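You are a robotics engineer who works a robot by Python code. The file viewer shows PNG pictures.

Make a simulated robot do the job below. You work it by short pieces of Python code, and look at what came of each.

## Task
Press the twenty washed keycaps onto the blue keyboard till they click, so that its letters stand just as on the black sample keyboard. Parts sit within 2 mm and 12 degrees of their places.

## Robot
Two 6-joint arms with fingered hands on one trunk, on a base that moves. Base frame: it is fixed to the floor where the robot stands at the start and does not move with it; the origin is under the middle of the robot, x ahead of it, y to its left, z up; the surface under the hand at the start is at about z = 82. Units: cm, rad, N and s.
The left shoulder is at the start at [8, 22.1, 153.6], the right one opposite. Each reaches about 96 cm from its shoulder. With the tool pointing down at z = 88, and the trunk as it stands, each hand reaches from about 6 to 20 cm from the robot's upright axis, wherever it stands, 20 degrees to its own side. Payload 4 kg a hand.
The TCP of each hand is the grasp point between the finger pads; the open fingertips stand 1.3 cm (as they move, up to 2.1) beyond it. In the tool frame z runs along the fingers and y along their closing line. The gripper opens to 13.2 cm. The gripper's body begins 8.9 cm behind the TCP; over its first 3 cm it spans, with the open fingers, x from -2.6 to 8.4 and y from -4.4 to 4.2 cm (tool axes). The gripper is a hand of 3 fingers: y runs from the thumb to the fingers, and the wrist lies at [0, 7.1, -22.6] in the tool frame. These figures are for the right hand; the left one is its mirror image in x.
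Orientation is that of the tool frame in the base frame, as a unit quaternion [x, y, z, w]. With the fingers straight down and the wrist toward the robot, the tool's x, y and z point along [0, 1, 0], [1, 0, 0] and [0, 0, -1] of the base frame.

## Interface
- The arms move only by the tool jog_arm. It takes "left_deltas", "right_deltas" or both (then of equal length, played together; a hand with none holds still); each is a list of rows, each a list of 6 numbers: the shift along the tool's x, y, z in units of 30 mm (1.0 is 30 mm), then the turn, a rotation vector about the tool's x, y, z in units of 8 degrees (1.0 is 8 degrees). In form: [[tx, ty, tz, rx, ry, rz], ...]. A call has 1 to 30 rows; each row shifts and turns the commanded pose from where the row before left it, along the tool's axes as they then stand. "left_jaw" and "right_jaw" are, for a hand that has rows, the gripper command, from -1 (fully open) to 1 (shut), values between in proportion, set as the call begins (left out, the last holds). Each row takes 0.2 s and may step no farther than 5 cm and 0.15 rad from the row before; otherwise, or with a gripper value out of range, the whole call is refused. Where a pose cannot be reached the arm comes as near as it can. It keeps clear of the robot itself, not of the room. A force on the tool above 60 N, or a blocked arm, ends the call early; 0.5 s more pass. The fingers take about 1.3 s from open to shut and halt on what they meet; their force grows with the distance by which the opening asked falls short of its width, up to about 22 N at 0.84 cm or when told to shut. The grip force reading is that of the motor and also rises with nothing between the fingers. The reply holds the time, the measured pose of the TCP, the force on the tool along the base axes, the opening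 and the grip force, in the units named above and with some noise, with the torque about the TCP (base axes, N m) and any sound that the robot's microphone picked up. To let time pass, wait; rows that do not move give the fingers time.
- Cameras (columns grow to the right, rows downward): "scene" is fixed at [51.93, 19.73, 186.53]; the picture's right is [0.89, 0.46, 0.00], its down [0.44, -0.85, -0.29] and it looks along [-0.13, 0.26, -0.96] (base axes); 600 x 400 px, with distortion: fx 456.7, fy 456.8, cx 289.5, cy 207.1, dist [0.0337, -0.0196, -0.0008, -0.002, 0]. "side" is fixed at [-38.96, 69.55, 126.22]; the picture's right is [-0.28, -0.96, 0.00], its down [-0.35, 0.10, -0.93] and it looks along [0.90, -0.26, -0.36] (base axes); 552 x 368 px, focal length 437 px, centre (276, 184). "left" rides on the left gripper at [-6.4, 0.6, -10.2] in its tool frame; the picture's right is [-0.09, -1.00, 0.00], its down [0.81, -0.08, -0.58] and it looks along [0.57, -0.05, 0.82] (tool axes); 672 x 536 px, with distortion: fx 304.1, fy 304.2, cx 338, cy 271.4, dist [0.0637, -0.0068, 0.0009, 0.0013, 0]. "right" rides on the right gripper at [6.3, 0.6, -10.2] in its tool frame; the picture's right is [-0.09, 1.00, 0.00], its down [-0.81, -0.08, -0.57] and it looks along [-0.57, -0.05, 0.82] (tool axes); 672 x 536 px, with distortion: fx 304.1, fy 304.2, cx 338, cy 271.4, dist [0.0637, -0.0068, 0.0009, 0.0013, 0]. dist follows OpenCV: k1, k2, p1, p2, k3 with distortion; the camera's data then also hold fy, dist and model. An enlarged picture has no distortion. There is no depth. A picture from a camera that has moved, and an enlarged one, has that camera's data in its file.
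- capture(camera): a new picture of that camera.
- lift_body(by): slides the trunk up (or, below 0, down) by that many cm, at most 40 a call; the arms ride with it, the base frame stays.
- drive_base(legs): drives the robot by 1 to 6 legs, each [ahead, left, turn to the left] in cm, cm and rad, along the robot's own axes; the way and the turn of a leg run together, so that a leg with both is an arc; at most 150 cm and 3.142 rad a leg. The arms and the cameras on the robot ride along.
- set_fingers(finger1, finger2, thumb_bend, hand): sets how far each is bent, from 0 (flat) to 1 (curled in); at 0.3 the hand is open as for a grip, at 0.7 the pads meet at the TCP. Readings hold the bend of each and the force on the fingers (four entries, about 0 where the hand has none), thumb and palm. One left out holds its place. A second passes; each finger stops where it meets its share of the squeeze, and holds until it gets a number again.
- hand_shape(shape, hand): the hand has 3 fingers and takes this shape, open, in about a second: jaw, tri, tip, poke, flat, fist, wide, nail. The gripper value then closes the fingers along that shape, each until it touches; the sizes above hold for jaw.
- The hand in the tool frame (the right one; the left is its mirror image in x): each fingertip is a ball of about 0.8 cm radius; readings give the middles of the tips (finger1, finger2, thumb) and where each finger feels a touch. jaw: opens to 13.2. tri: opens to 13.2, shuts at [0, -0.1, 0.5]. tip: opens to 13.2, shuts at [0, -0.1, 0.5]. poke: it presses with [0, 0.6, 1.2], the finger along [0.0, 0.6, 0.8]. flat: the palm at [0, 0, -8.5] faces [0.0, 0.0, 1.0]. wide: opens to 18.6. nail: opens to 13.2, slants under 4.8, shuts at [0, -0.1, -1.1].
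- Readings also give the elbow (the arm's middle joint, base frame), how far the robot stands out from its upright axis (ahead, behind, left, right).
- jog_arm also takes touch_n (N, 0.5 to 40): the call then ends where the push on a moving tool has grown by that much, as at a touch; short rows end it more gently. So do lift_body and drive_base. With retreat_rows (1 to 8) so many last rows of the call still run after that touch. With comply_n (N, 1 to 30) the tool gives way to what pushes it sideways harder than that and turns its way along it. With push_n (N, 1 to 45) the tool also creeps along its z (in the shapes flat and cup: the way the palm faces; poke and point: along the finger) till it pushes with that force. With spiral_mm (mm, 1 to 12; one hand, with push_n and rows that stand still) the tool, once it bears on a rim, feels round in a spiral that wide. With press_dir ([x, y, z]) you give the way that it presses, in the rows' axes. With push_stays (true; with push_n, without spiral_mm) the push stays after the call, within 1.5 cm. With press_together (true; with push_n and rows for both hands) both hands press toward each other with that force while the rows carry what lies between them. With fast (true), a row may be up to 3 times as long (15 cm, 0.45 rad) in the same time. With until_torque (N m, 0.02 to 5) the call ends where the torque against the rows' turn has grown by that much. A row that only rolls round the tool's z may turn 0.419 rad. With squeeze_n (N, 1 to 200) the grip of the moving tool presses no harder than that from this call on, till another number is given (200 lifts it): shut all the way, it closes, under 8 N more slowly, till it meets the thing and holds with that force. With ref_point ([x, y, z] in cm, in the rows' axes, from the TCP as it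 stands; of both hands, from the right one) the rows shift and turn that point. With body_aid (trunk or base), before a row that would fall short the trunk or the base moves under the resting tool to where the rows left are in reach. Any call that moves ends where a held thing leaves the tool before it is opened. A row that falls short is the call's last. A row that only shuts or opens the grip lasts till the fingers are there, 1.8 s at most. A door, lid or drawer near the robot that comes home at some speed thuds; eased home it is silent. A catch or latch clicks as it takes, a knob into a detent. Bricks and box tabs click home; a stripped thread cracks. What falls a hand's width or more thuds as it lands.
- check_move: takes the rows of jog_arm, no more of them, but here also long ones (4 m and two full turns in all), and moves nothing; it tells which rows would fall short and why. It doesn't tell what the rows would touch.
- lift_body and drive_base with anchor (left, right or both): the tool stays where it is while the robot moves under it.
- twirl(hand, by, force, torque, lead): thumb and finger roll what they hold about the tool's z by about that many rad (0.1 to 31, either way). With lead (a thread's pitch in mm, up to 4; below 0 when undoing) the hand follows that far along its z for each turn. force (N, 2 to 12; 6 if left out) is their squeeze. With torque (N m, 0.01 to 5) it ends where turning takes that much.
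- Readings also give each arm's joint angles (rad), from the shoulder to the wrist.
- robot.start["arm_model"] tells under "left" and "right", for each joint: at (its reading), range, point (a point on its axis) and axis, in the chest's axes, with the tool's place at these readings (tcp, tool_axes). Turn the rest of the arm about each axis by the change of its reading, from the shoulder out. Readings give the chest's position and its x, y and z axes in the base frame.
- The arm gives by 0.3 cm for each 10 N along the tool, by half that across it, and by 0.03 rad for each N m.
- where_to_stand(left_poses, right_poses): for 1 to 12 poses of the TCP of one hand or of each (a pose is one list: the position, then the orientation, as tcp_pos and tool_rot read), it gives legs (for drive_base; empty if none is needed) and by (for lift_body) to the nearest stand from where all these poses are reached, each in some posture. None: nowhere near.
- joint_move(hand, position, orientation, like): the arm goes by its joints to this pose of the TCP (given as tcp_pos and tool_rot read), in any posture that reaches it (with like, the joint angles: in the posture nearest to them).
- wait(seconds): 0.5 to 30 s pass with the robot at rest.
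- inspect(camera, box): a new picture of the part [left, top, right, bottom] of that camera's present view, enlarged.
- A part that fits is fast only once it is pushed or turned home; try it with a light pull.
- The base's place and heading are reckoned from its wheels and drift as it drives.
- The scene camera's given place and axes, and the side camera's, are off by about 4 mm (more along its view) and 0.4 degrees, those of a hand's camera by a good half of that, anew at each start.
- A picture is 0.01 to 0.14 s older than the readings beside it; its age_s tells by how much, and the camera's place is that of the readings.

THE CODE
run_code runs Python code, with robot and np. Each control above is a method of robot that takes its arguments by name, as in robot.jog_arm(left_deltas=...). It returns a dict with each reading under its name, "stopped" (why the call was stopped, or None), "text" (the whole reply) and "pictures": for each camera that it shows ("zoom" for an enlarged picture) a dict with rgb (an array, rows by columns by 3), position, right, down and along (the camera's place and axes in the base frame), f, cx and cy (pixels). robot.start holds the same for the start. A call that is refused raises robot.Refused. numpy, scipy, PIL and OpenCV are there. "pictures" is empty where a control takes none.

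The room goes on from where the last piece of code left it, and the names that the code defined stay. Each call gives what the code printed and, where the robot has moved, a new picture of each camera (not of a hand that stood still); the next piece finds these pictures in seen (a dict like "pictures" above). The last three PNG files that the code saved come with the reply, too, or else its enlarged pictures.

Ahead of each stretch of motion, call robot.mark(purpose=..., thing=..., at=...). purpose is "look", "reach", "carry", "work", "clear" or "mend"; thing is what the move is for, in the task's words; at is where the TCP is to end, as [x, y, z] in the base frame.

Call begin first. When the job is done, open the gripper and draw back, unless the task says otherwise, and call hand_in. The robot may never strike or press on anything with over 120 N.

Request:
begin()

```text
The code runs in /workdir/runs/start0.
clock: 0.0
left_tcp_pos: [25.4, 74.18, 102.57]
left_tool_rot: [0.707, 0.707, -0.001, 0.0]
left_contact_force: [0.3, 0.0, -0.2]
left_torque: [0.01, -0.01, 0.02]
left_opening: 13.18
left_grasp_force: 0.2
left_shape: jaw
left_bend: [0.3, 0.3, 0.3]
left_finger forces: [0.0, 0.0, 0.1, 0.1, 0.0, 0.0]
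left_fingertips: [[-1.18, 7.35, 0.44], [1.23, 7.41, 0.53], [0.01, -7.52, 0.4]]
left_joint angles: [1.134, 0.546, 0.0, 1.189, -0.684, -1.974, -1.335]
left_elbow: [17.67, 42.64, 123.69]
right_tcp_pos: [60.44, 7.08, 102.75]
right_tool_rot: [0.707, 0.708, -0.002, -0.001]
right_contact_force: [1.0, -1.2, -0.2]
right_torque: [0.02, 0.0, 0.04]
right_opening: 13.2
right_grasp_force: 0.0
right_shape: jaw
right_bend: [0.3, 0.3, 0.3]
right_finger forces: [0.0, 0.0, 0.1, 0.0, 0.1, 0.0]
right_fingertips: [[1.26, 7.35, 0.49], [-1.2, 7.42, 0.55], [0.0, -7.55, 0.35]]
right_joint angles: [-0.454, 0.958, 0.0, 0.438, 0.318, -2.019, 0.499]
right_elbow: [37.48, -7.48, 135.22]
trunk travel left (down, up): [-78.9, 5.1]
robot x, y, heading: [0.14, 0.29, -0.005]
stands out: [74.1, 29.0, 79.0, 31.3]
chest position: [0.34, 0.35, 153.52]
chest axes: [[1.0, 0.0, -0.0027], [0.0, 1.0, -0.0022], [0.0027, 0.0022, 1.0]]
at 0 s; pictures: scene, right, left, side
```

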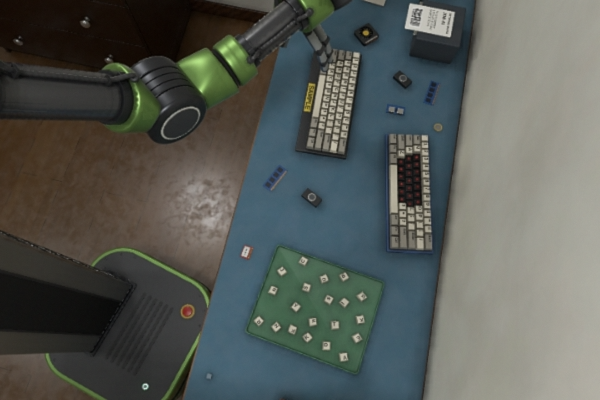

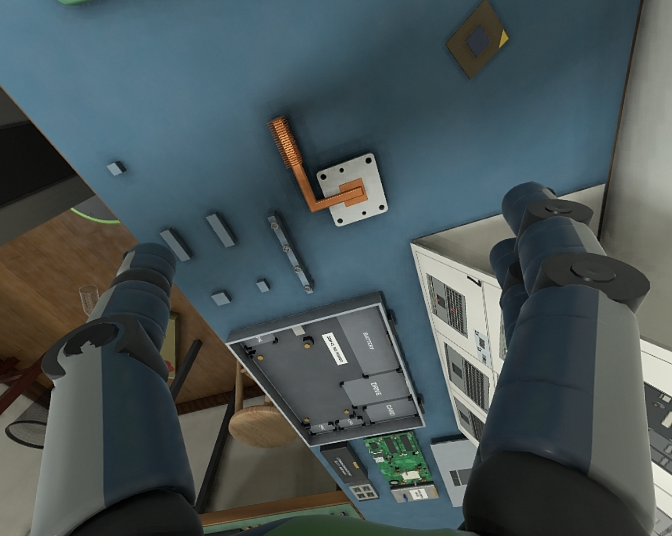

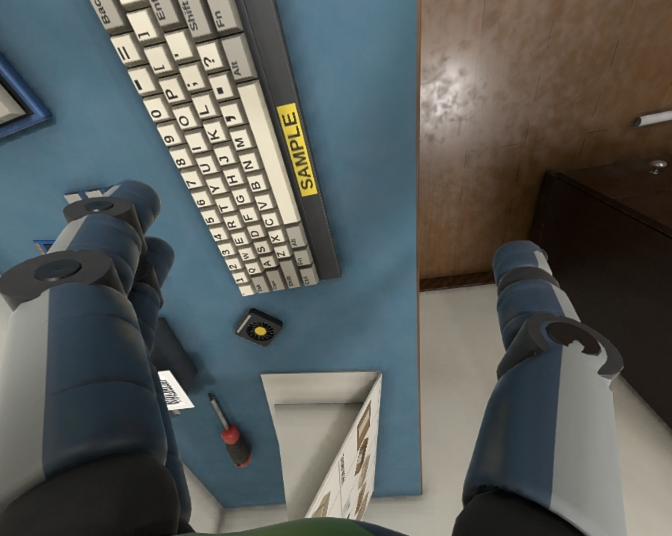

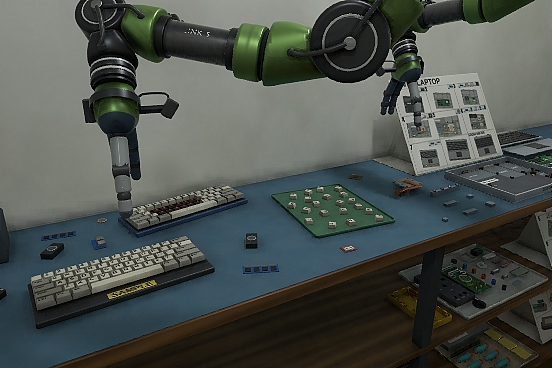

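```python
import numpy as np, cv2
from PIL import Image
print(robot.start.keys())
print(robot.start['arm_model'])
for k,v in robot.start['pictures'].items():
    print(k,{a:b for a,b in v.items() if a!='rgb'})
r1=robot.inspect(camera='scene',box=[240,235,390,385])
r2=robot.inspect(camera='scene',box=[350,125,470,260])
r3=robot.inspect(camera='scene',box=[275,40,385,165])
for r in (r1,r2,r3):
    z=r['pictures']['zoom']; print(z['rgb'].shape,{a:b for a,b in z.items() if a!='rgb'})
```

```text
dict_keys(['stopped', 'text', 'clock', 'left_tcp_pos', 'left_tool_rot', 'left_contact_force', 'left_torque', 'left_opening', 'left_grasp_force', 'left_shape', 'left_bend', 'left_finger forces', 'left_fingertips', 'left_joint angles', 'left_elbow', 'right_tcp_pos', 'right_tool_rot', 'right_contact_force', 'right_torque', 'right_opening', 'right_grasp_force', 'right_shape', 'right_bend', 'right_finger forces', 'right_fingertips', 'right_joint angles', 'right_elbow', 'trunk travel left (down, up)', 'robot x, y, heading', 'stands out', 'chest position', 'chest axes', 'pictures', 'arm_model'])
{'left': {'at': [1.13481, 0.54699, 0.0, 1.18805, -0.68487, -1.97344, -1.3343], 'range': [[-1.8675, 1.8675], [-1.15192, 2.16421], [0.0, 0.0], [0.03491, 2.56563], [-2.86234, 2.86234], [-2.00713, 2.00713], [-3.00197, 3.00197]], 'point': [[7.56, 21.71, 10.44], [7.59, 21.74, 0.08], [10.08, 27.06, -9.51], [17.27, 42.42, -29.9], [22.1, 52.78, -31.82], [31.78, 73.57, -27.94], [27.3, 73.58, -33.32]], 'axis': [[-0.0027, -0.0022, 1.0], [0.9064, -0.4223, 0.0015], [0.0, 0.0, 0.0], [0.9064, -0.4223, 0.0015], [-0.4162, -0.8939, -0.1666], [0.7474, -0.232, -0.6225], [0.6395, -0.0026, 0.7688]], 'slides': [False, False, False, False, False, False, False], 'tcp': [24.81, 73.64, -50.53], 'tool_axes': [[-0.0001, 1.0, 0.0035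], [1.0, 0.0001, 0.0043], [0.0043, 0.0035, -1.0]]}, 'right': {'at': [-0.45396, 0.95853, 0.0, 0.43755, 0.31835, -2.02022, 0.49951], 'range': [[-1.8675, 1.8675], [-1.15192, 2.16421], [0.0, 0.0], [0.03491, 2.56563], [-2.86234, 2.86234], [-2.00713, 2.00713], [-3.00197, 3.00197]], 'point': [[7.56, -22.45, 10.35], [7.59, -22.43, -0.02], [15.88, -18.38, -6.45], [37.18, -7.98, -18.35], [46.29, -3.53, -23.96], [66.88, 6.52, -27.92], [62.4, 6.54, -33.3]], 'axis': [[0.0027, 0.0022, -1.0], [0.4385, -0.8987, -0.0008], [0.0, 0.0, 0.0], [0.4385, -0.8987, -0.0008], [0.8855, 0.4322, -0.1706], [0.3683, -0.8767, -0.3093], [-0.6397, 0.0024, -0.7686]], 'slides': [False, False, False, False, False, False, False], 'tcp': [59.9, 6.6, -50.51], 'tool_axes': [[-0.0002, 1.0, 0.0032], [1.0, 0.0002, 0.004], [0.004, 0.0032, -1.0]]}}
scene {'position': array([ 51.93,  19.73, 186.53]), 'right': array([0.8889, 0.458 , 0.    ]), 'down': array([ 0.438 , -0.85  , -0.2928]), 'along': array([-0.1341,  0.2603, -0.9562]), 'f': 456.7, 'cx': 289.5, 'cy': 207.1, 'fy': 456.8, 'dist': array([ 0.0337, -0.0196, -0.0008, -0.002 ,  0.    ]), 'model': 'radial', 'age_s': 0.056}
right {'position': array([ 61.02,  13.46, 113.  ]), 'right': array([ 9.958e-01, -9.180e-02, -3.000e-04]), 'down': array([-0.0748, -0.8125,  0.5781]), 'along': array([-0.0533, -0.5757, -0.816 ]), 'f': 304.1, 'cx': 338.0, 'cy': 271.4, 'fy': 304.2, 'dist': array([ 0.0637, -0.0068,  0.0009,  0.0013,  0.    ]), 'model': 'radial', 'age_s': 0.052}
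left {'position': array([ 25.92,  67.69, 112.71]), 'right': array([-0.9957, -0.0926,  0.0023]), 'down': array([-0.0745,  0.8147,  0.5751]), 'along': array([-0.0551,  0.5724, -0.8181]), 'f': 304.1, 'cx': 338.0, 'cy': 271.4, 'fy': 304.2, 'dist': array([ 0.0637, -0.0068,  0.0009,  0.0013,  0.    ]), 'model': 'radial', 'age_s': 0.019}
side {'position': array([-38.96,  69.55, 126.22]), 'right': array([-0.2761, -0.9611,  0.    ]), 'down': array([-0.3452,  0.0992, -0.9333]), 'along': array([ 0.897 , -0.2577, -0.3592]), 'f': 437.4, 'cx': 276.0, 'cy': 184.0, 'age_s': 0.11}
(396, 600, 3) {'position': array([ 51.93,  19.73, 186.53]), 'right': array([0.8889, 0.458 , 0.    ]), 'down': array([ 0.438 , -0.85  , -0.2928]), 'along': array([-0.1341,  0.2603, -0.9562]), 'f': 1210.1, 'cx': 232.4, 'cy': -73.9, 'age_s': 0.056}
(396, 600, 3) {'position': array([ 51.93,  19.73, 186.53]), 'right': array([0.8889, 0.458 , 0.    ]), 'down': array([ 0.438 , -0.85  , -0.2928]), 'along': array([-0.1341,  0.2603, -0.9562]), 'f': 1340.7, 'cx': -53.2, 'cy': 240.4, 'age_s': 0.056}
(396, 600, 3) {'position': array([ 51.93,  19.73, 186.53]), 'right': array([0.8889, 0.458 , 0.    ]), 'down': array([ 0.438 , -0.85  , -0.2928]), 'along': array([-0.1341,  0.2603, -0.9562]), 'f': 1454.7, 'cx': 170.9, 'cy': 529.4, 'age_s': 0.056}
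at 0 s; pictures: 002_zoom.png, 003_zoom.png, 004_zoom.png
```

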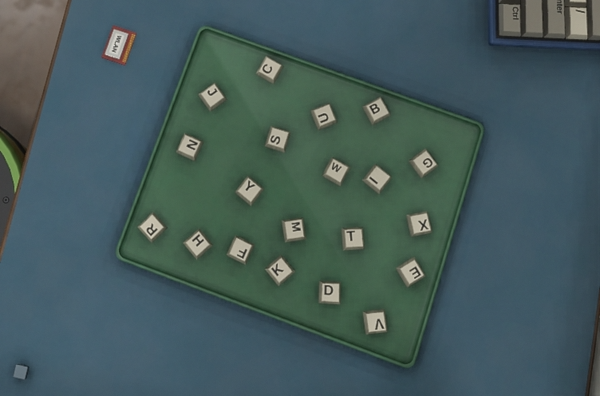

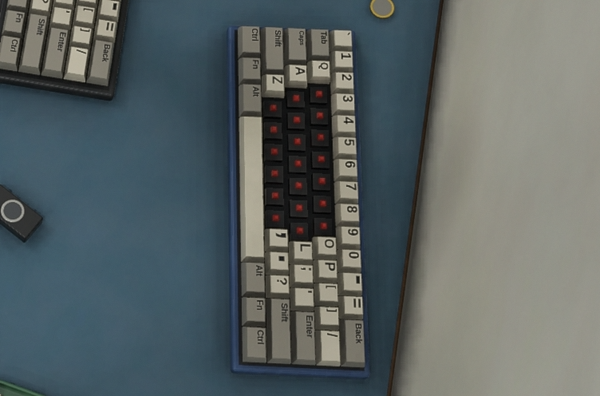

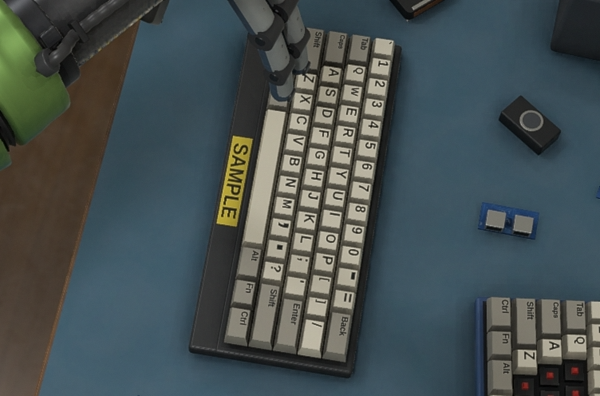

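```python
from scipy.spatial.transform import Rotation as Rot
np.set_printoptions(precision=3,suppress=True,linewidth=150)
def Kd(c):
    K=np.array([[c['f'],0,c['cx']],[0,c.get('fy',c['f']),c['cy']],[0,0,1.]])
    return K,np.array(c.get('dist',np.zeros(5)),float)
def Rc(c):
    M=np.array([c['right'],c['down'],c['along']],float)
    U,_,Vt=np.linalg.svd(M); return U@Vt
def ray(c,uv):
    K,d=Kd(c); uv=np.array(uv,float).reshape(-1,1,2)
    n=cv2.undistortPoints(uv,K,d).reshape(-1,2)
    v=np.c_[n,np.ones(len(n))]@Rc(c)
    return v/np.linalg.norm(v,axis=1,keepdims=True)
def hit(c,uv,z):
    v=ray(c,uv); p=np.array(c['position'],float)
    return p+v*((z-p[2])/v[:,2])[:,None]
def proj(c,P):
    K,d=Kd(c); P=(np.array(P,float).reshape(-1,3)-c['position'])@Rc(c).T
    return cv2.projectPoints(P,np.zeros(3),np.zeros(3),K,d)[0].reshape(-1,2)
def zoom(cam,box):
    return robot.inspect(camera=cam,box=[float(b) for b in box])['pictures']['zoom']
def save(a,name,s=1):
    a=np.asarray(a).astype(np.uint8)
    if s!=1: a=cv2.resize(a,None,fx=s,fy=s,interpolation=cv2.INTER_CUBIC)
    Image.fromarray(a).save(name)
S0=robot.start['pictures']
sc=S0['scene']
print(hit(sc,[[389,133],[430,133],[434,254],[388,252],[279,246],[383,282],[357,374],[247,331]],83))
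print(hit(sc,[[183,400],[290,45],[424,400],[478,0]],82))
zk=zoom('scene',[360,147,460,213])
zs=zoom('side',[110,175,250,245])
zs2=zoom('side',[270,175,400,245])
save(zk['rgb'],'a.png',2);save(zs['rgb'],'b.png',2);save(zs2['rgb'],'c.png',2)
```

```text
[[50.616 76.412 83.   ]
 [59.678 81.053 83.   ]
 [72.054 53.097 83.   ]
 [62.504 48.691 83.   ]
 [39.56  38.449 83.   ]
 [64.257 41.872 83.   ]
 [67.184 21.515 83.   ]
 [42.136 18.513 83.   ]]
[[ 36.836   0.143  82.   ]
 [ 16.677  88.508  82.   ]
 [ 82.023  23.369  82.   ]
 [ 56.182 124.901  82.   ]]
at 0 s; pictures: a.png, b.png, c.png
```

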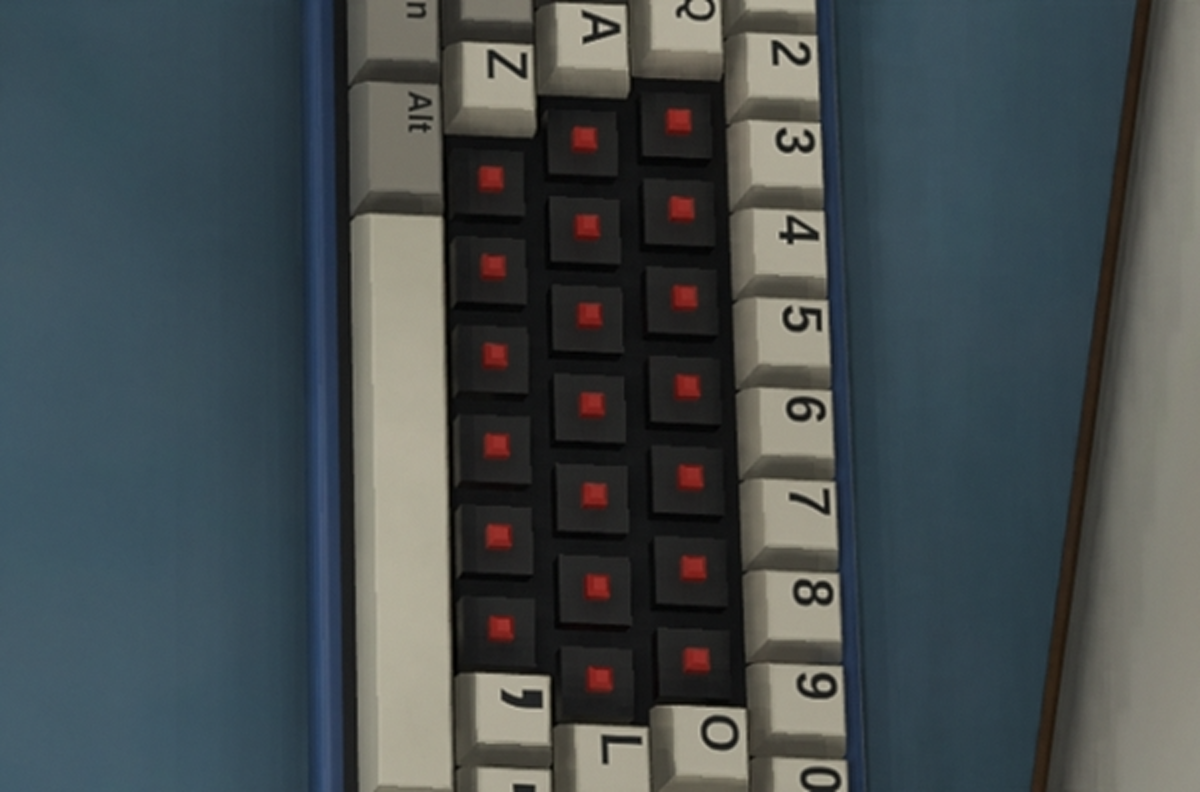

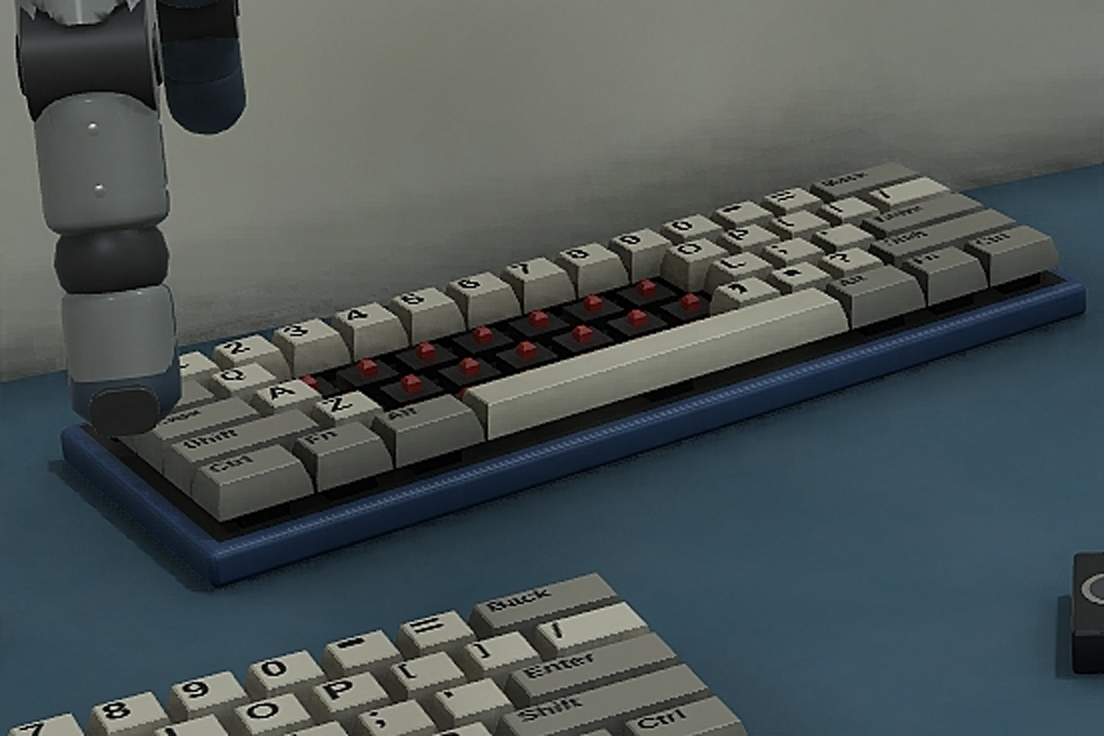

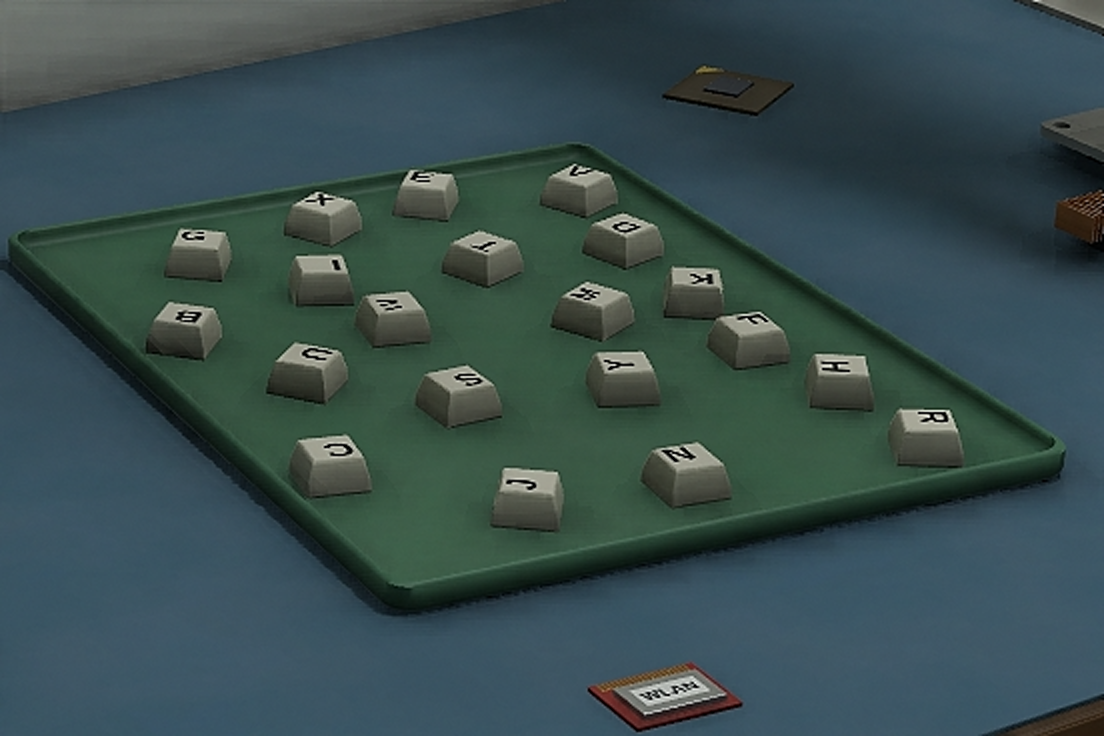

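```python
tiles=[]
for x0 in (240,300):
    for y0 in (240,280,320):
        tiles.append(zoom('scene',[x0,y0,x0+100,y0+66]))
def ortho(cs,x0,x1,y0,y1,z,s):
    # image up = +x, image left=+y
    H=int((x1-x0)*s);W=int((y1-y0)*s)
    X=x1-(np.arange(H)+.5)/s; Y=y1-(np.arange(W)+.5)/s
    XX,YY=np.meshgrid(X,Y,indexing='ij')
    P=np.c_[XX.ravel(),YY.ravel(),np.full(XX.size,z)]
    out=np.zeros((H,W,3));wt=np.zeros((H,W))
    for c in cs:
        Q=(P-c['position'])@Rc(c).T
        K,d=Kd(c); x=Q[:,0]/Q[:,2];y=Q[:,1]/Q[:,2];r2=x*x+y*y
        k=1+d[0]*r2+d[1]*r2*r2
        xd=x*k+2*d[2]*x*y+d[3]*(r2+2*x*x); yd=y*k+d[2]*(r2+2*y*y)+2*d[3]*x*y
        u=(xd*K[0,0]+K[0,2]).reshape(H,W).astype(np.float32);v=(yd*K[1,1]+K[1,2]).reshape(H,W).astype(np.float32)
        h,w=c['rgb'].shape[:2]
        m=((u>1)&(v>1)&(u<w-2)&(v<h-2)&(Q[:,2].reshape(H,W)>0)).astype(float)
        out+=cv2.remap(np.ascontiguousarray(c['rgb']),u,v,cv2.INTER_CUBIC)*m[...,None];wt+=m
    return out/np.maximum(wt,1)[...,None]
o=ortho(tiles,38,69,16,44,83.3,36)
save(o,'a.png')
zs3=zoom('side',[290,200,360,246]);save(zs3['rgb'],'b.png',2)
zs4=zoom('side',[140,190,210,236]);save(zs4['rgb'],'c.png',2)
```

```text
at 0 s; pictures: a.png, b.png, c.png
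```

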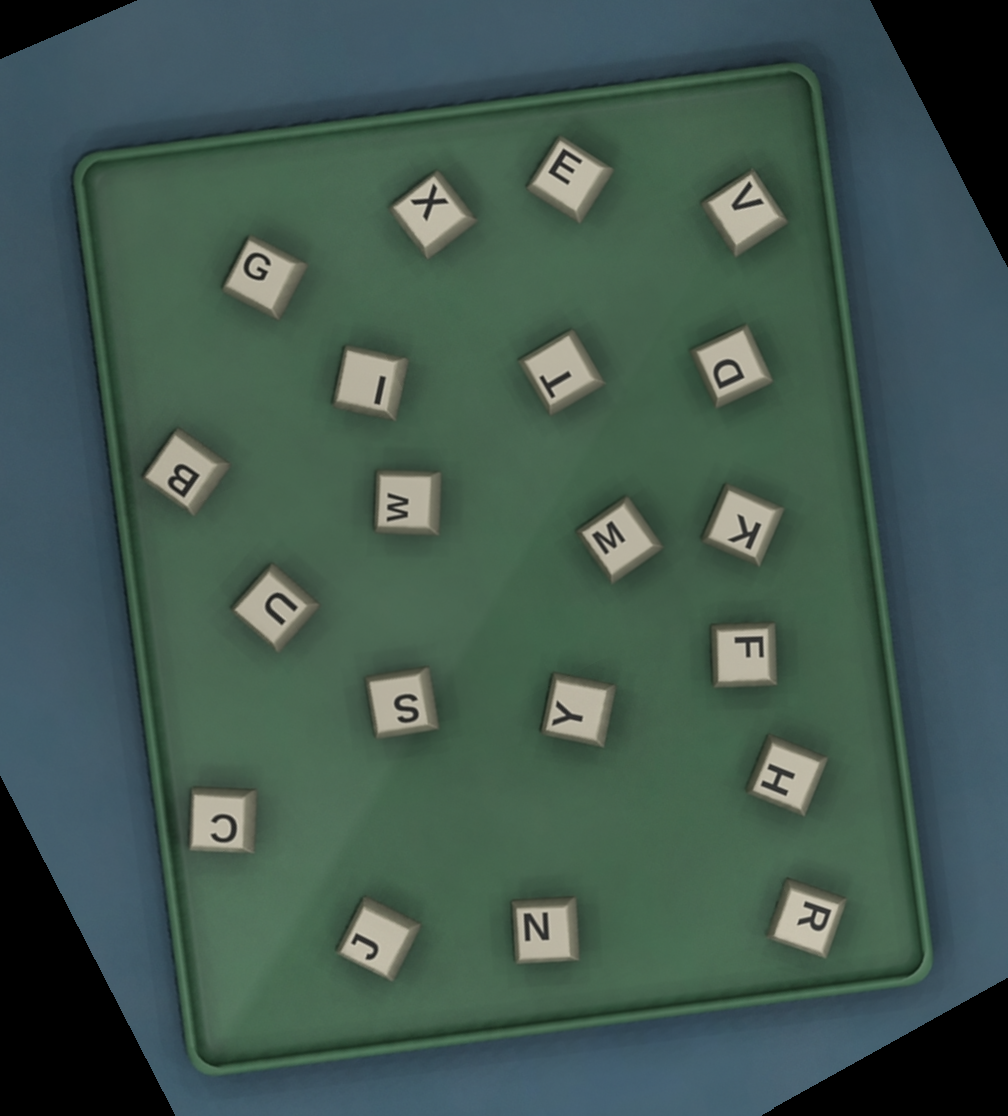

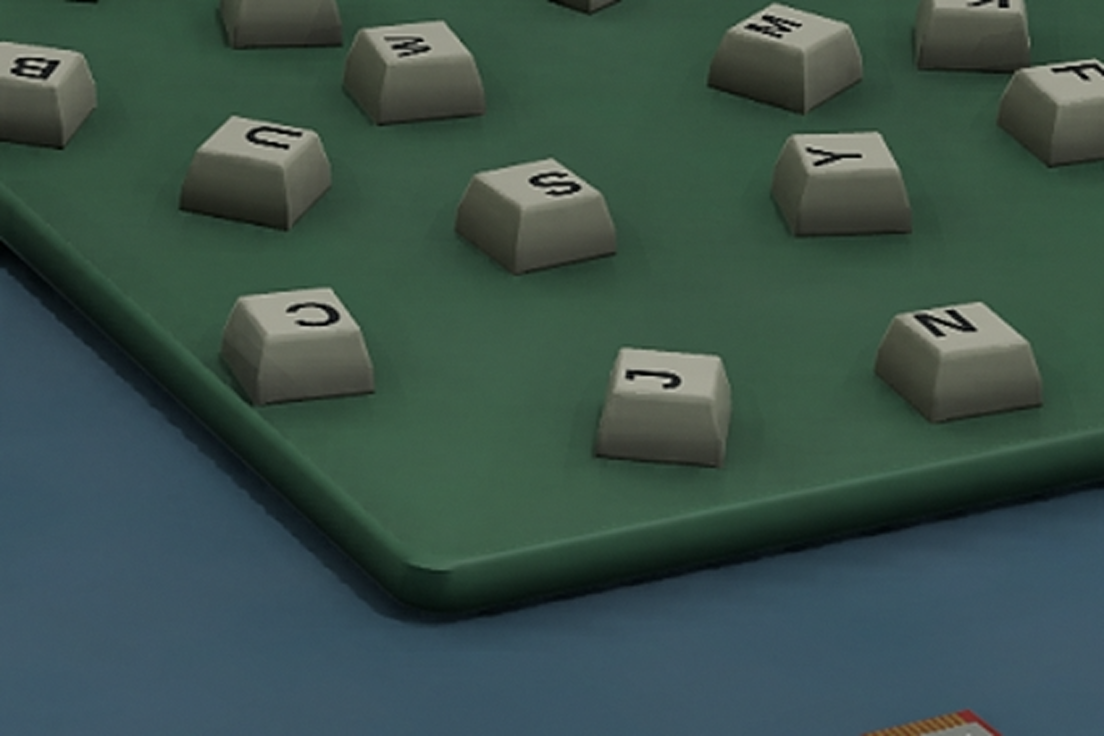

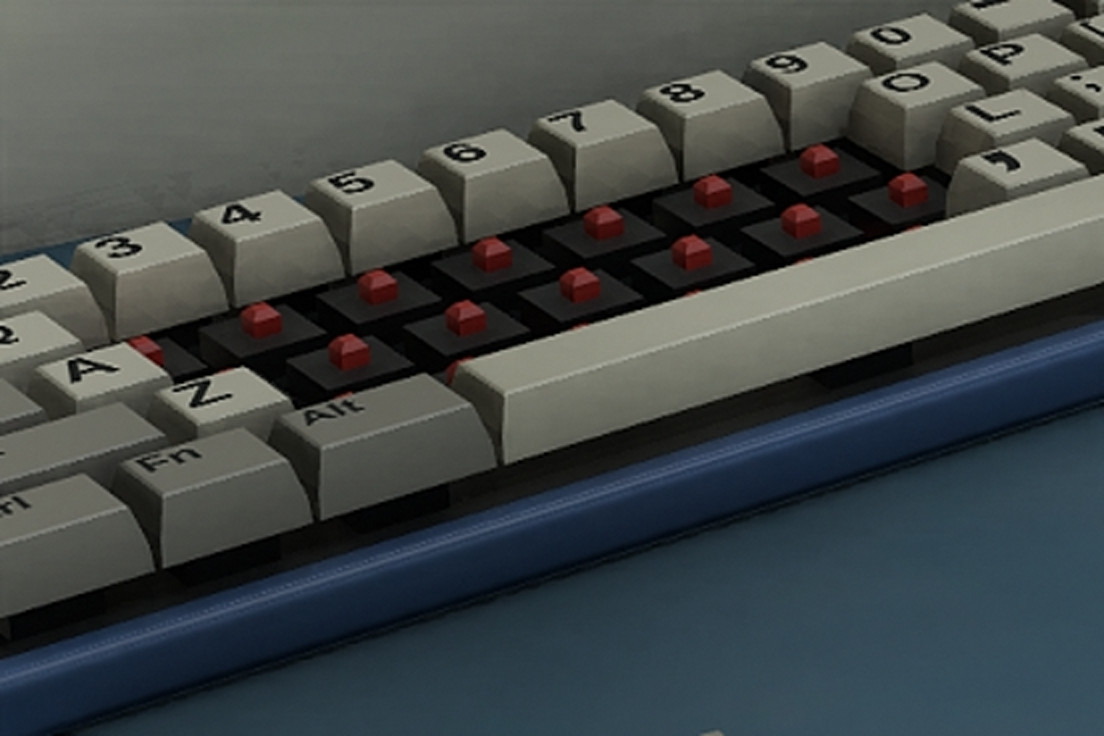

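```python
import time
from scipy import ndimage as ndi
from scipy.optimize import least_squares
def reds(c,amin=30):
    a=c['rgb'].astype(float)
    m=(a[...,0]>1.7*a[...,1])&(a[...,0]>1.7*a[...,2])&(a[...,0]>55)
    l,n=ndi.label(m); out=[]
    for i in range(1,n+1):
        yy,xx=np.nonzero(l==i)
        if len(xx)>amin: out.append([xx.mean(),yy.mean(),len(xx),xx.min(),xx.max(),yy.min(),yy.max()])
    return np.array(out)
rk=reds(zk);print(len(rk))
for z in (84,85):
    P=hit(zk,rk[:,:2],z)
    print(z,P[:3],P[-3:])
rs=reds(zs4);print(rs)
def tri(pairs):
    A=np.zeros((3,3));b=np.zeros(3)
    for c,uv in pairs:
        v=ray(c,uv)[0];M=np.eye(3)-np.outer(v,v);A+=M;b+=M@c['position']
    p=np.linalg.solve(A,b)
    return p,[np.linalg.norm(np.cross(p-c['position'],ray(c,uv)[0])) for c,uv in pairs]
print('I',tri([(zk,[348,330]),(zs4,[409.5,80])]))
print('E',tri([(zk,[340.5,104]),(zs4,[130.5,159])]))
print('K',tri([(zk,[299.5,339.5]),(zs4,[454,94])]))
z1=zoom('side',[90,160,160,226]);save(z1['rgb'],'a.png',2)
z2=zoom('side',[370,70,440,130]);save(z2['rgb'],'b.png',2)
z3=zoom('left',[40,160,220,330]);save(z3['rgb'],'c.png',1)
```

```text
20
84 [[59.111 73.034 84.   ]
 [57.571 71.804 84.   ]
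 [56.23  70.14  84.   ]] [[60.174 61.454 84.   ]
 [63.83  62.589 84.   ]
 [62.303 61.372 84.   ]]
85 [[59.041 72.514 85.   ]
 [57.516 71.296 85.   ]
 [56.188 69.649 85.   ]] [[60.093 61.047 85.   ]
 [63.714 62.171 85.   ]
 [62.201 60.966 85.   ]]
[[410.227  78.873 181.    401.    418.     72.     87.   ]
 [454.323  93.57  186.    445.    462.     86.    102.   ]
 [356.758  94.258 186.    347.    365.     87.    102.   ]
 [301.935 109.758 186.    292.    310.    102.    117.   ]
 [401.17  109.368 212.    391.    410.    102.    118.   ]
 [346.676 125.338 219.    337.    355.    117.    134.   ]
 [245.942 125.526 190.    237.    254.    118.    134.   ]
 [290.507 141.406 217.    280.    299.    134.    150.   ]
 [188.827 141.975 202.    179.    197.    135.    150.   ]
 [233.198 157.742 217.    223.    242.    150.    166.   ]
 [130.393 158.768 224.    121.    139.    151.    167.   ]
 [174.987 175.049 223.    165.    184.    167.    184.   ]
 [ 73.124 173.603 121.     64.     81.    168.    181.   ]]
I (array([63.795, 62.362, 83.385]), [np.float64(0.4573110989415947), np.float64(0.4573110989415886)])
E (array([59.844, 71.057, 83.471]), [np.float64(0.462532219153935), np.float64(0.4625322191539617)])
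K (array([62.246, 61.13 , 83.39 ]), [np.float64(0.4492480647765421), np.float64(0.44924806477656537)])
at 0 s; pictures: a.png, b.png, c.png
```

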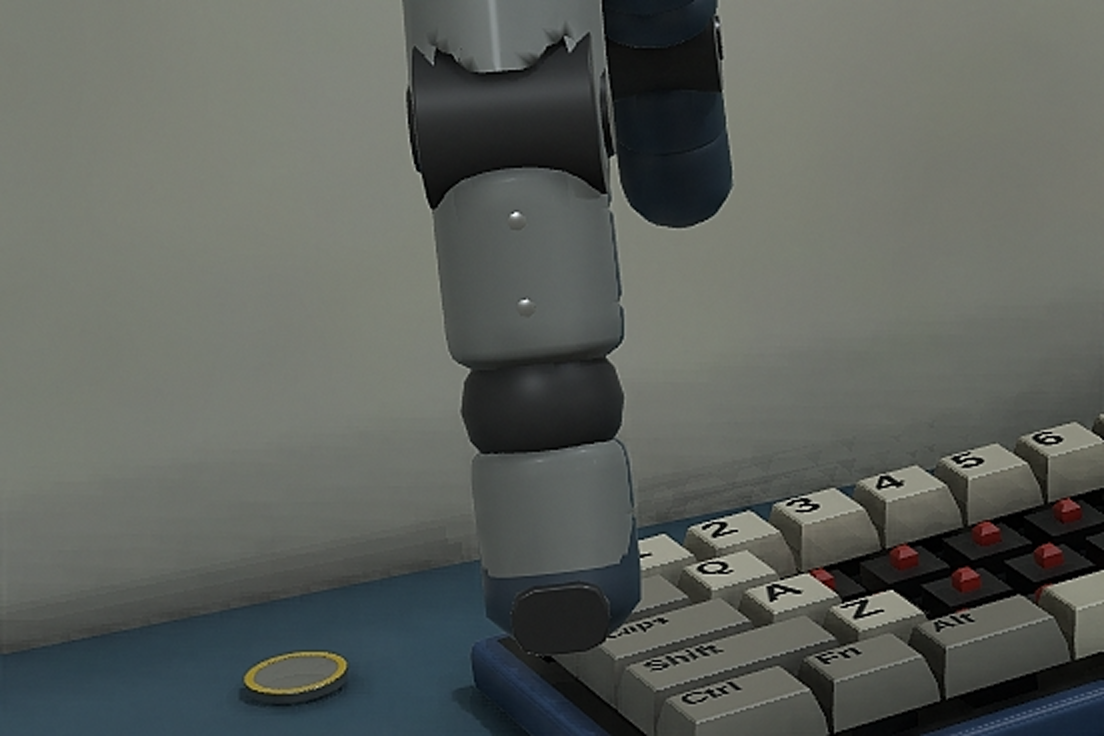

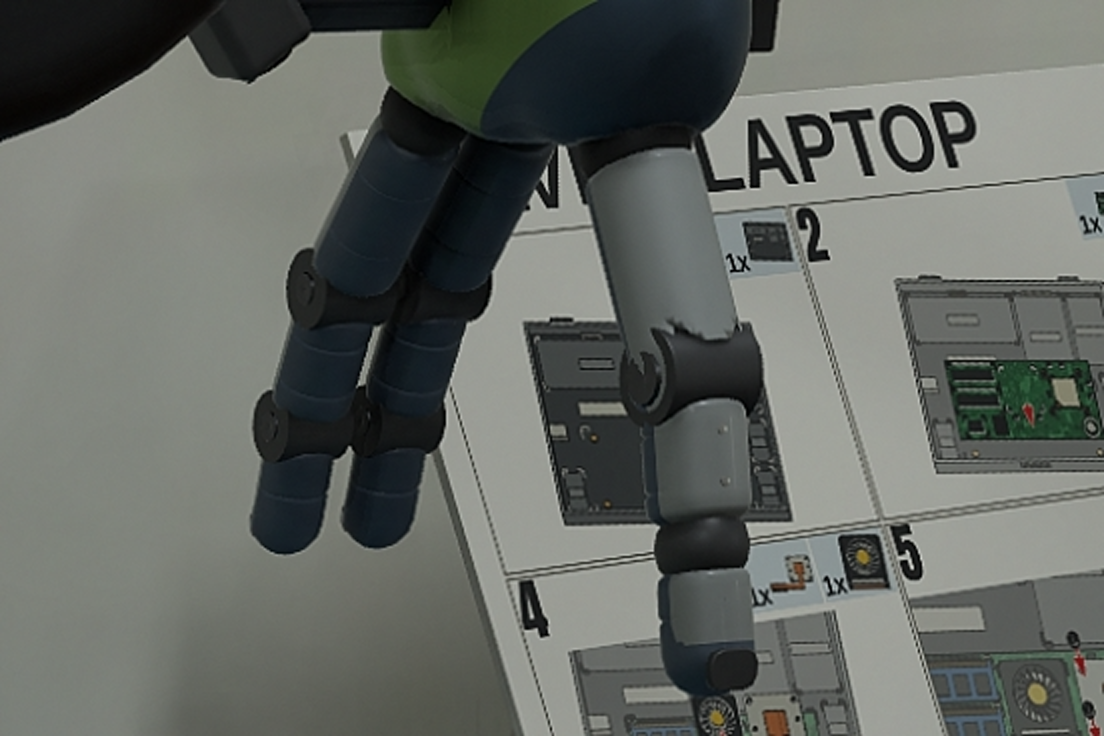

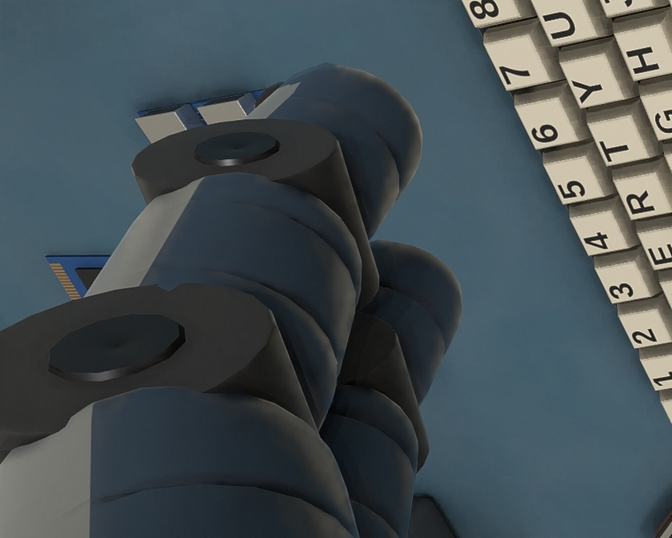

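```python
PIT=1.905
SLOT={}
for i,ch in enumerate('WERTYUI'): SLOT[ch]=np.array([3.0+i,-1.])
for i,ch in enumerate('SDFGHJK'): SLOT[ch]=np.array([3.25+i,-2.])
for i,ch in enumerate('XCVBNM'): SLOT[ch]=np.array([3.75+i,-3.])
for k in SLOT: SLOT[k]=(SLOT[k]-[6.25,-2])*PIT   # origin G
rk2=rk[:,:2]
cols=[rk2[(rk2[:,0]>320)],rk2[(rk2[:,0]>270)&(rk2[:,0]<320)],rk2[rk2[:,0]<270]]
obs={}
for cc,row in zip(cols,['WERTYUI','SDFGHJK','XCVBNM']):
    cc=cc[np.argsort(cc[:,1])]
    for ch,p in zip(row,cc): obs[ch]=p
def kb(p,uv,dz=0):
    uv=np.atleast_2d(uv);c,s=np.cos(p[3]),np.sin(p[3])
    return np.c_[p[0]+c*uv[:,0]-s*uv[:,1],p[1]+s*uv[:,0]+c*uv[:,1],p[2]+dz+0*uv[:,0]]
L=list(SLOT)
f=lambda p:(proj(zk,kb(p,[SLOT[k] for k in L]))-np.array([obs[k] for k in L])).ravel()
r=least_squares(f,[60,66,84,-1.1]);print('scene',r.x,np.degrees(r.x[3]),np.abs(r.fun).max())
kb_scene=r.x
so={'I':rs[0,:2],'K':rs[1,:2],'U':rs[2,:2],'Y':rs[3,:2],'J':rs[4,:2],'H':rs[5,:2],'T':rs[6,:2],'G':rs[7,:2],'R':rs[8,:2],'F':rs[9,:2],'E':rs[10,:2],'D':rs[11,:2]}
f=lambda p:(proj(zs4,kb(p,[SLOT[k] for k in so]))-np.array([so[k] for k in so])).ravel()
r=least_squares(f,[60,66,84,-1.1]);print('side',r.x,np.degrees(r.x[3]),np.abs(r.fun).max())
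kb_side=r.x
zs5=zoom('side',[160,192,190,212]);print(zs5['rgb'].shape,zs5['f'])
save(zs5['rgb'],'a.png',2)
zs6=zoom('side',[312,222,342,242]);save(zs6['rgb'],'b.png',2)
```

```text
scene [59.917 66.48  84.229 -1.145] -65.62552238790352 0.280674404293336
side [59.571 65.953 83.342 -1.151] -65.96634176680182 0.5169208057279207
(368, 552, 3) 6998.5
at 0 s; pictures: a.png, b.png
```

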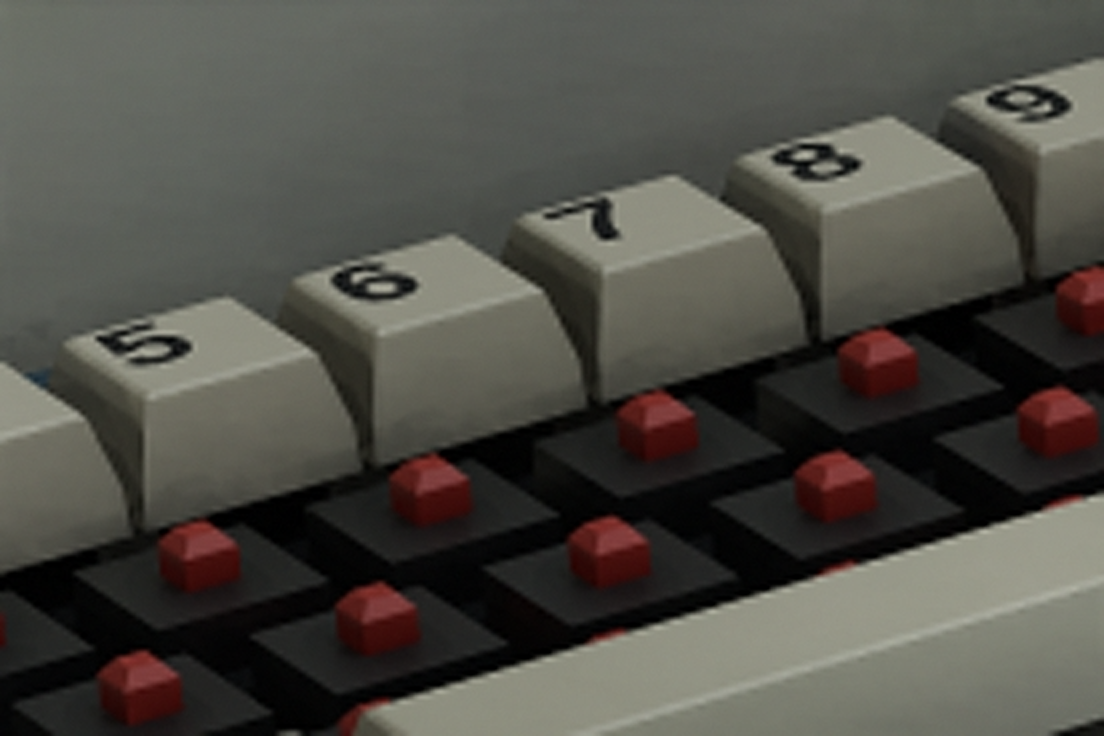

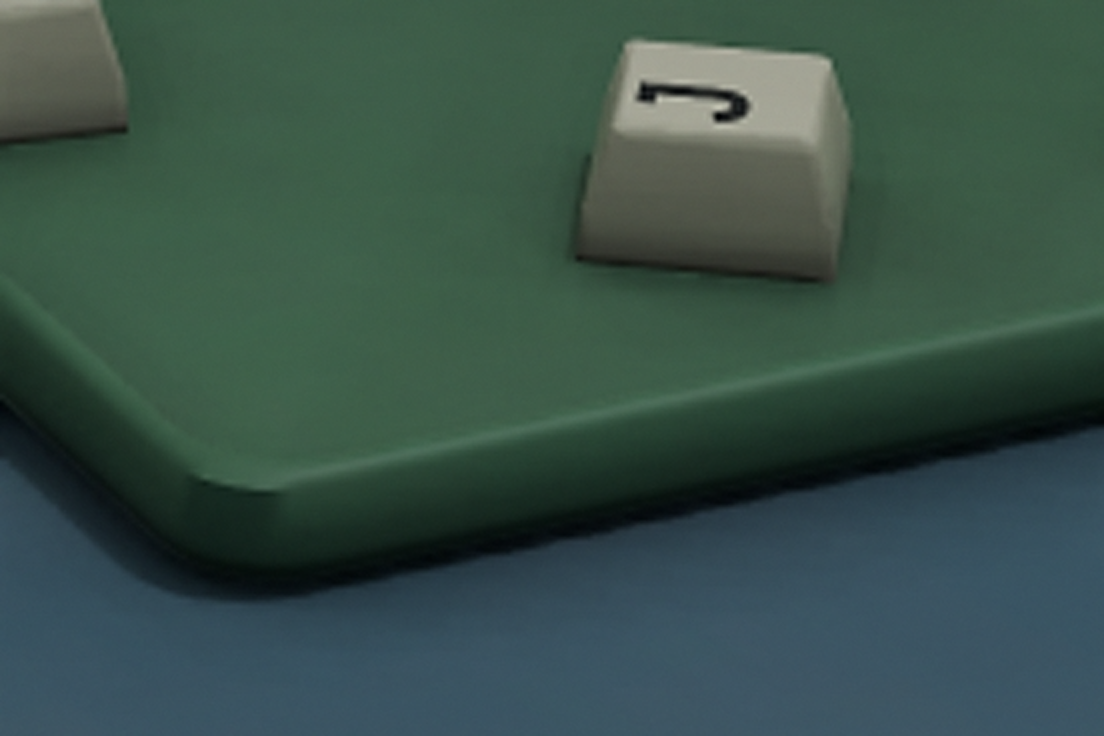

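```python
def U(u,v): return (np.array([u,v])-[6.25,-2])*PIT
def model(q):
    p=[q[0],q[1],83.3,np.radians(-65.8)]
    wt,ht,wb,hb,ws,hs,wh,hh=q[2:]
    pts=[];ob=[]
    def add(c,w,h,sg,o):
        pts.append(kb(p,c+np.array(sg)*w/2,h)[0]);ob.append(o)
    FL,FR,BR,BL=(-1,-1),(1,-1),(1,1),(-1,1)
    for sg,o in zip((FL,FR,BR,BL),[(378,333),(540,288),(455,235),(293,277)]): add(U(6.5,0),wt,ht,sg,o)
    for sg,o in zip((FL,FR,BR,BL),[(602,272),(760,226),(675,175),(515,217)]): add(U(7.5,0),wt,ht,sg,o)
    for sg,o in zip((FL,FR),[(372,465),(587,402)]): add(U(6.5,0),wb,hb,sg,o)
    for sg,o in zip((FL,FR),[(598,402),(808,342)]): add(U(7.5,0),wb,hb,sg,o)
    add(U(7,-1),0,0,FL,(657,398)); add(U(6,-1),0,0,FL,(430,461)); add(U(7.25,-2),0,0,FL,(835,458))
    for sg,o in zip((FL,FR,BL),[(647,462),(697,448),(620,445)]): add(U(7,-1),ws,hh,sg,o)
    add(U(7,-1),ws,hs,FL,(647,428))
    for sg,o in zip((FL,FR,BL),[(622,497),(781,450),(535,448)]): add(U(7,-1),wh,hh,sg,o)
    return (proj(zs5,pts)*2-np.array(ob)).ravel()
r=least_squares(model,[59.6,66,1.3,.6,1.8,-.4,.5,-.1,1.4,-.4]);print(r.x,r.fun.std())
# arm model
AM=robot.start['arm_model']
def fk(h,q):
    m=AM[h];R=np.eye(3);t=np.zeros(3);pts=[]
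    for i in range(7):
        a=np.array(m['axis'][i],float);p=np.array(m['point'][i],float)
        pts.append(R@p+t)
        if np.linalg.norm(a)<.5: continue
        Ri=Rot.from_rotvec(a/np.linalg.norm(a)*(q[i]-m['at'][i])).as_matrix()
        t=R@(p-Ri@p)+t;R=R@Ri
    return R@np.array(m['tcp'])+t,R@np.array(m['tool_axes']).T,np.array(pts)
def Rdown(psi):
    # psi: heading of the tool's y axis
    y=np.array([np.cos(psi),np.sin(psi),0]);z=np.array([0,0,-1.]);return np.c_[np.cross(y,z),y,z]
IDX=[0,1,3,4,5,6]
def ik(h,p,R,q0):
    rg=np.array(AM[h]['range'])[IDX]
    def g(x):
        q=np.zeros(7);q[IDX]=x;pp,RR,_=fk(h,q)
        return np.r_[pp-p,20*Rot.from_matrix(RR@R.T).as_rotvec()]
    x0=np.clip(np.array(q0)[IDX],rg[:,0]+1e-4,rg[:,1]-1e-4)
    r=least_squares(g,x0,bounds=(rg[:,0],rg[:,1]),xtol=1e-6,ftol=1e-6,max_nfev=40)
    q=np.zeros(7);q[IDX]=r.x
    return q,np.linalg.norm(r.fun)
for h in ('left','right'):
    print(h)
    for ps in (24,114,204,294):
        q=list(Rot.from_matrix(Rdown(np.radians(ps))).as_quat())
        poses=[[60,66,84.5]+q,[44,23,83]+q,[64,24,83]+q,[60,39,83]+q]
        try:
            r=robot.where_to_stand(**{h+'_poses':poses});print(ps,r['text'])
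        except Exception as e: print(ps,e)
```

```text
[60.1   65.941  1.378  0.593  1.807 -0.372  0.42  -0.127  1.361 -0.416] 1.602904152037852
left
24 legs: None
by: None
114 legs: [[0.0, 22.5, 0.0], [0.0, 0.0, -0.262]]
by: -20.0
204 legs: [[0.0, 7.5, 0.0]]
by: -40.0
294 legs: [[0.0, 15.0, 0.0], [0.0, 0.0, -1.047]]
by: -10.0
right
24 legs: [[112.5, 75.0, 0.0], [0.0, 0.0, -1.571]]
by: -30.0
114 legs: [[-7.5, 45.0, 0.0], [0.0, 0.0, 1.047]]
by: -20.0
204 legs: [[-7.5, 45.0, 0.0], [0.0, 0.0, 0.524]]
by: -30.0
294 legs: [[0.0, 15.0, 0.0], [0.0, 0.0, 1.047]]
by: -20.0
at 0 s; pictures: scene, side
```

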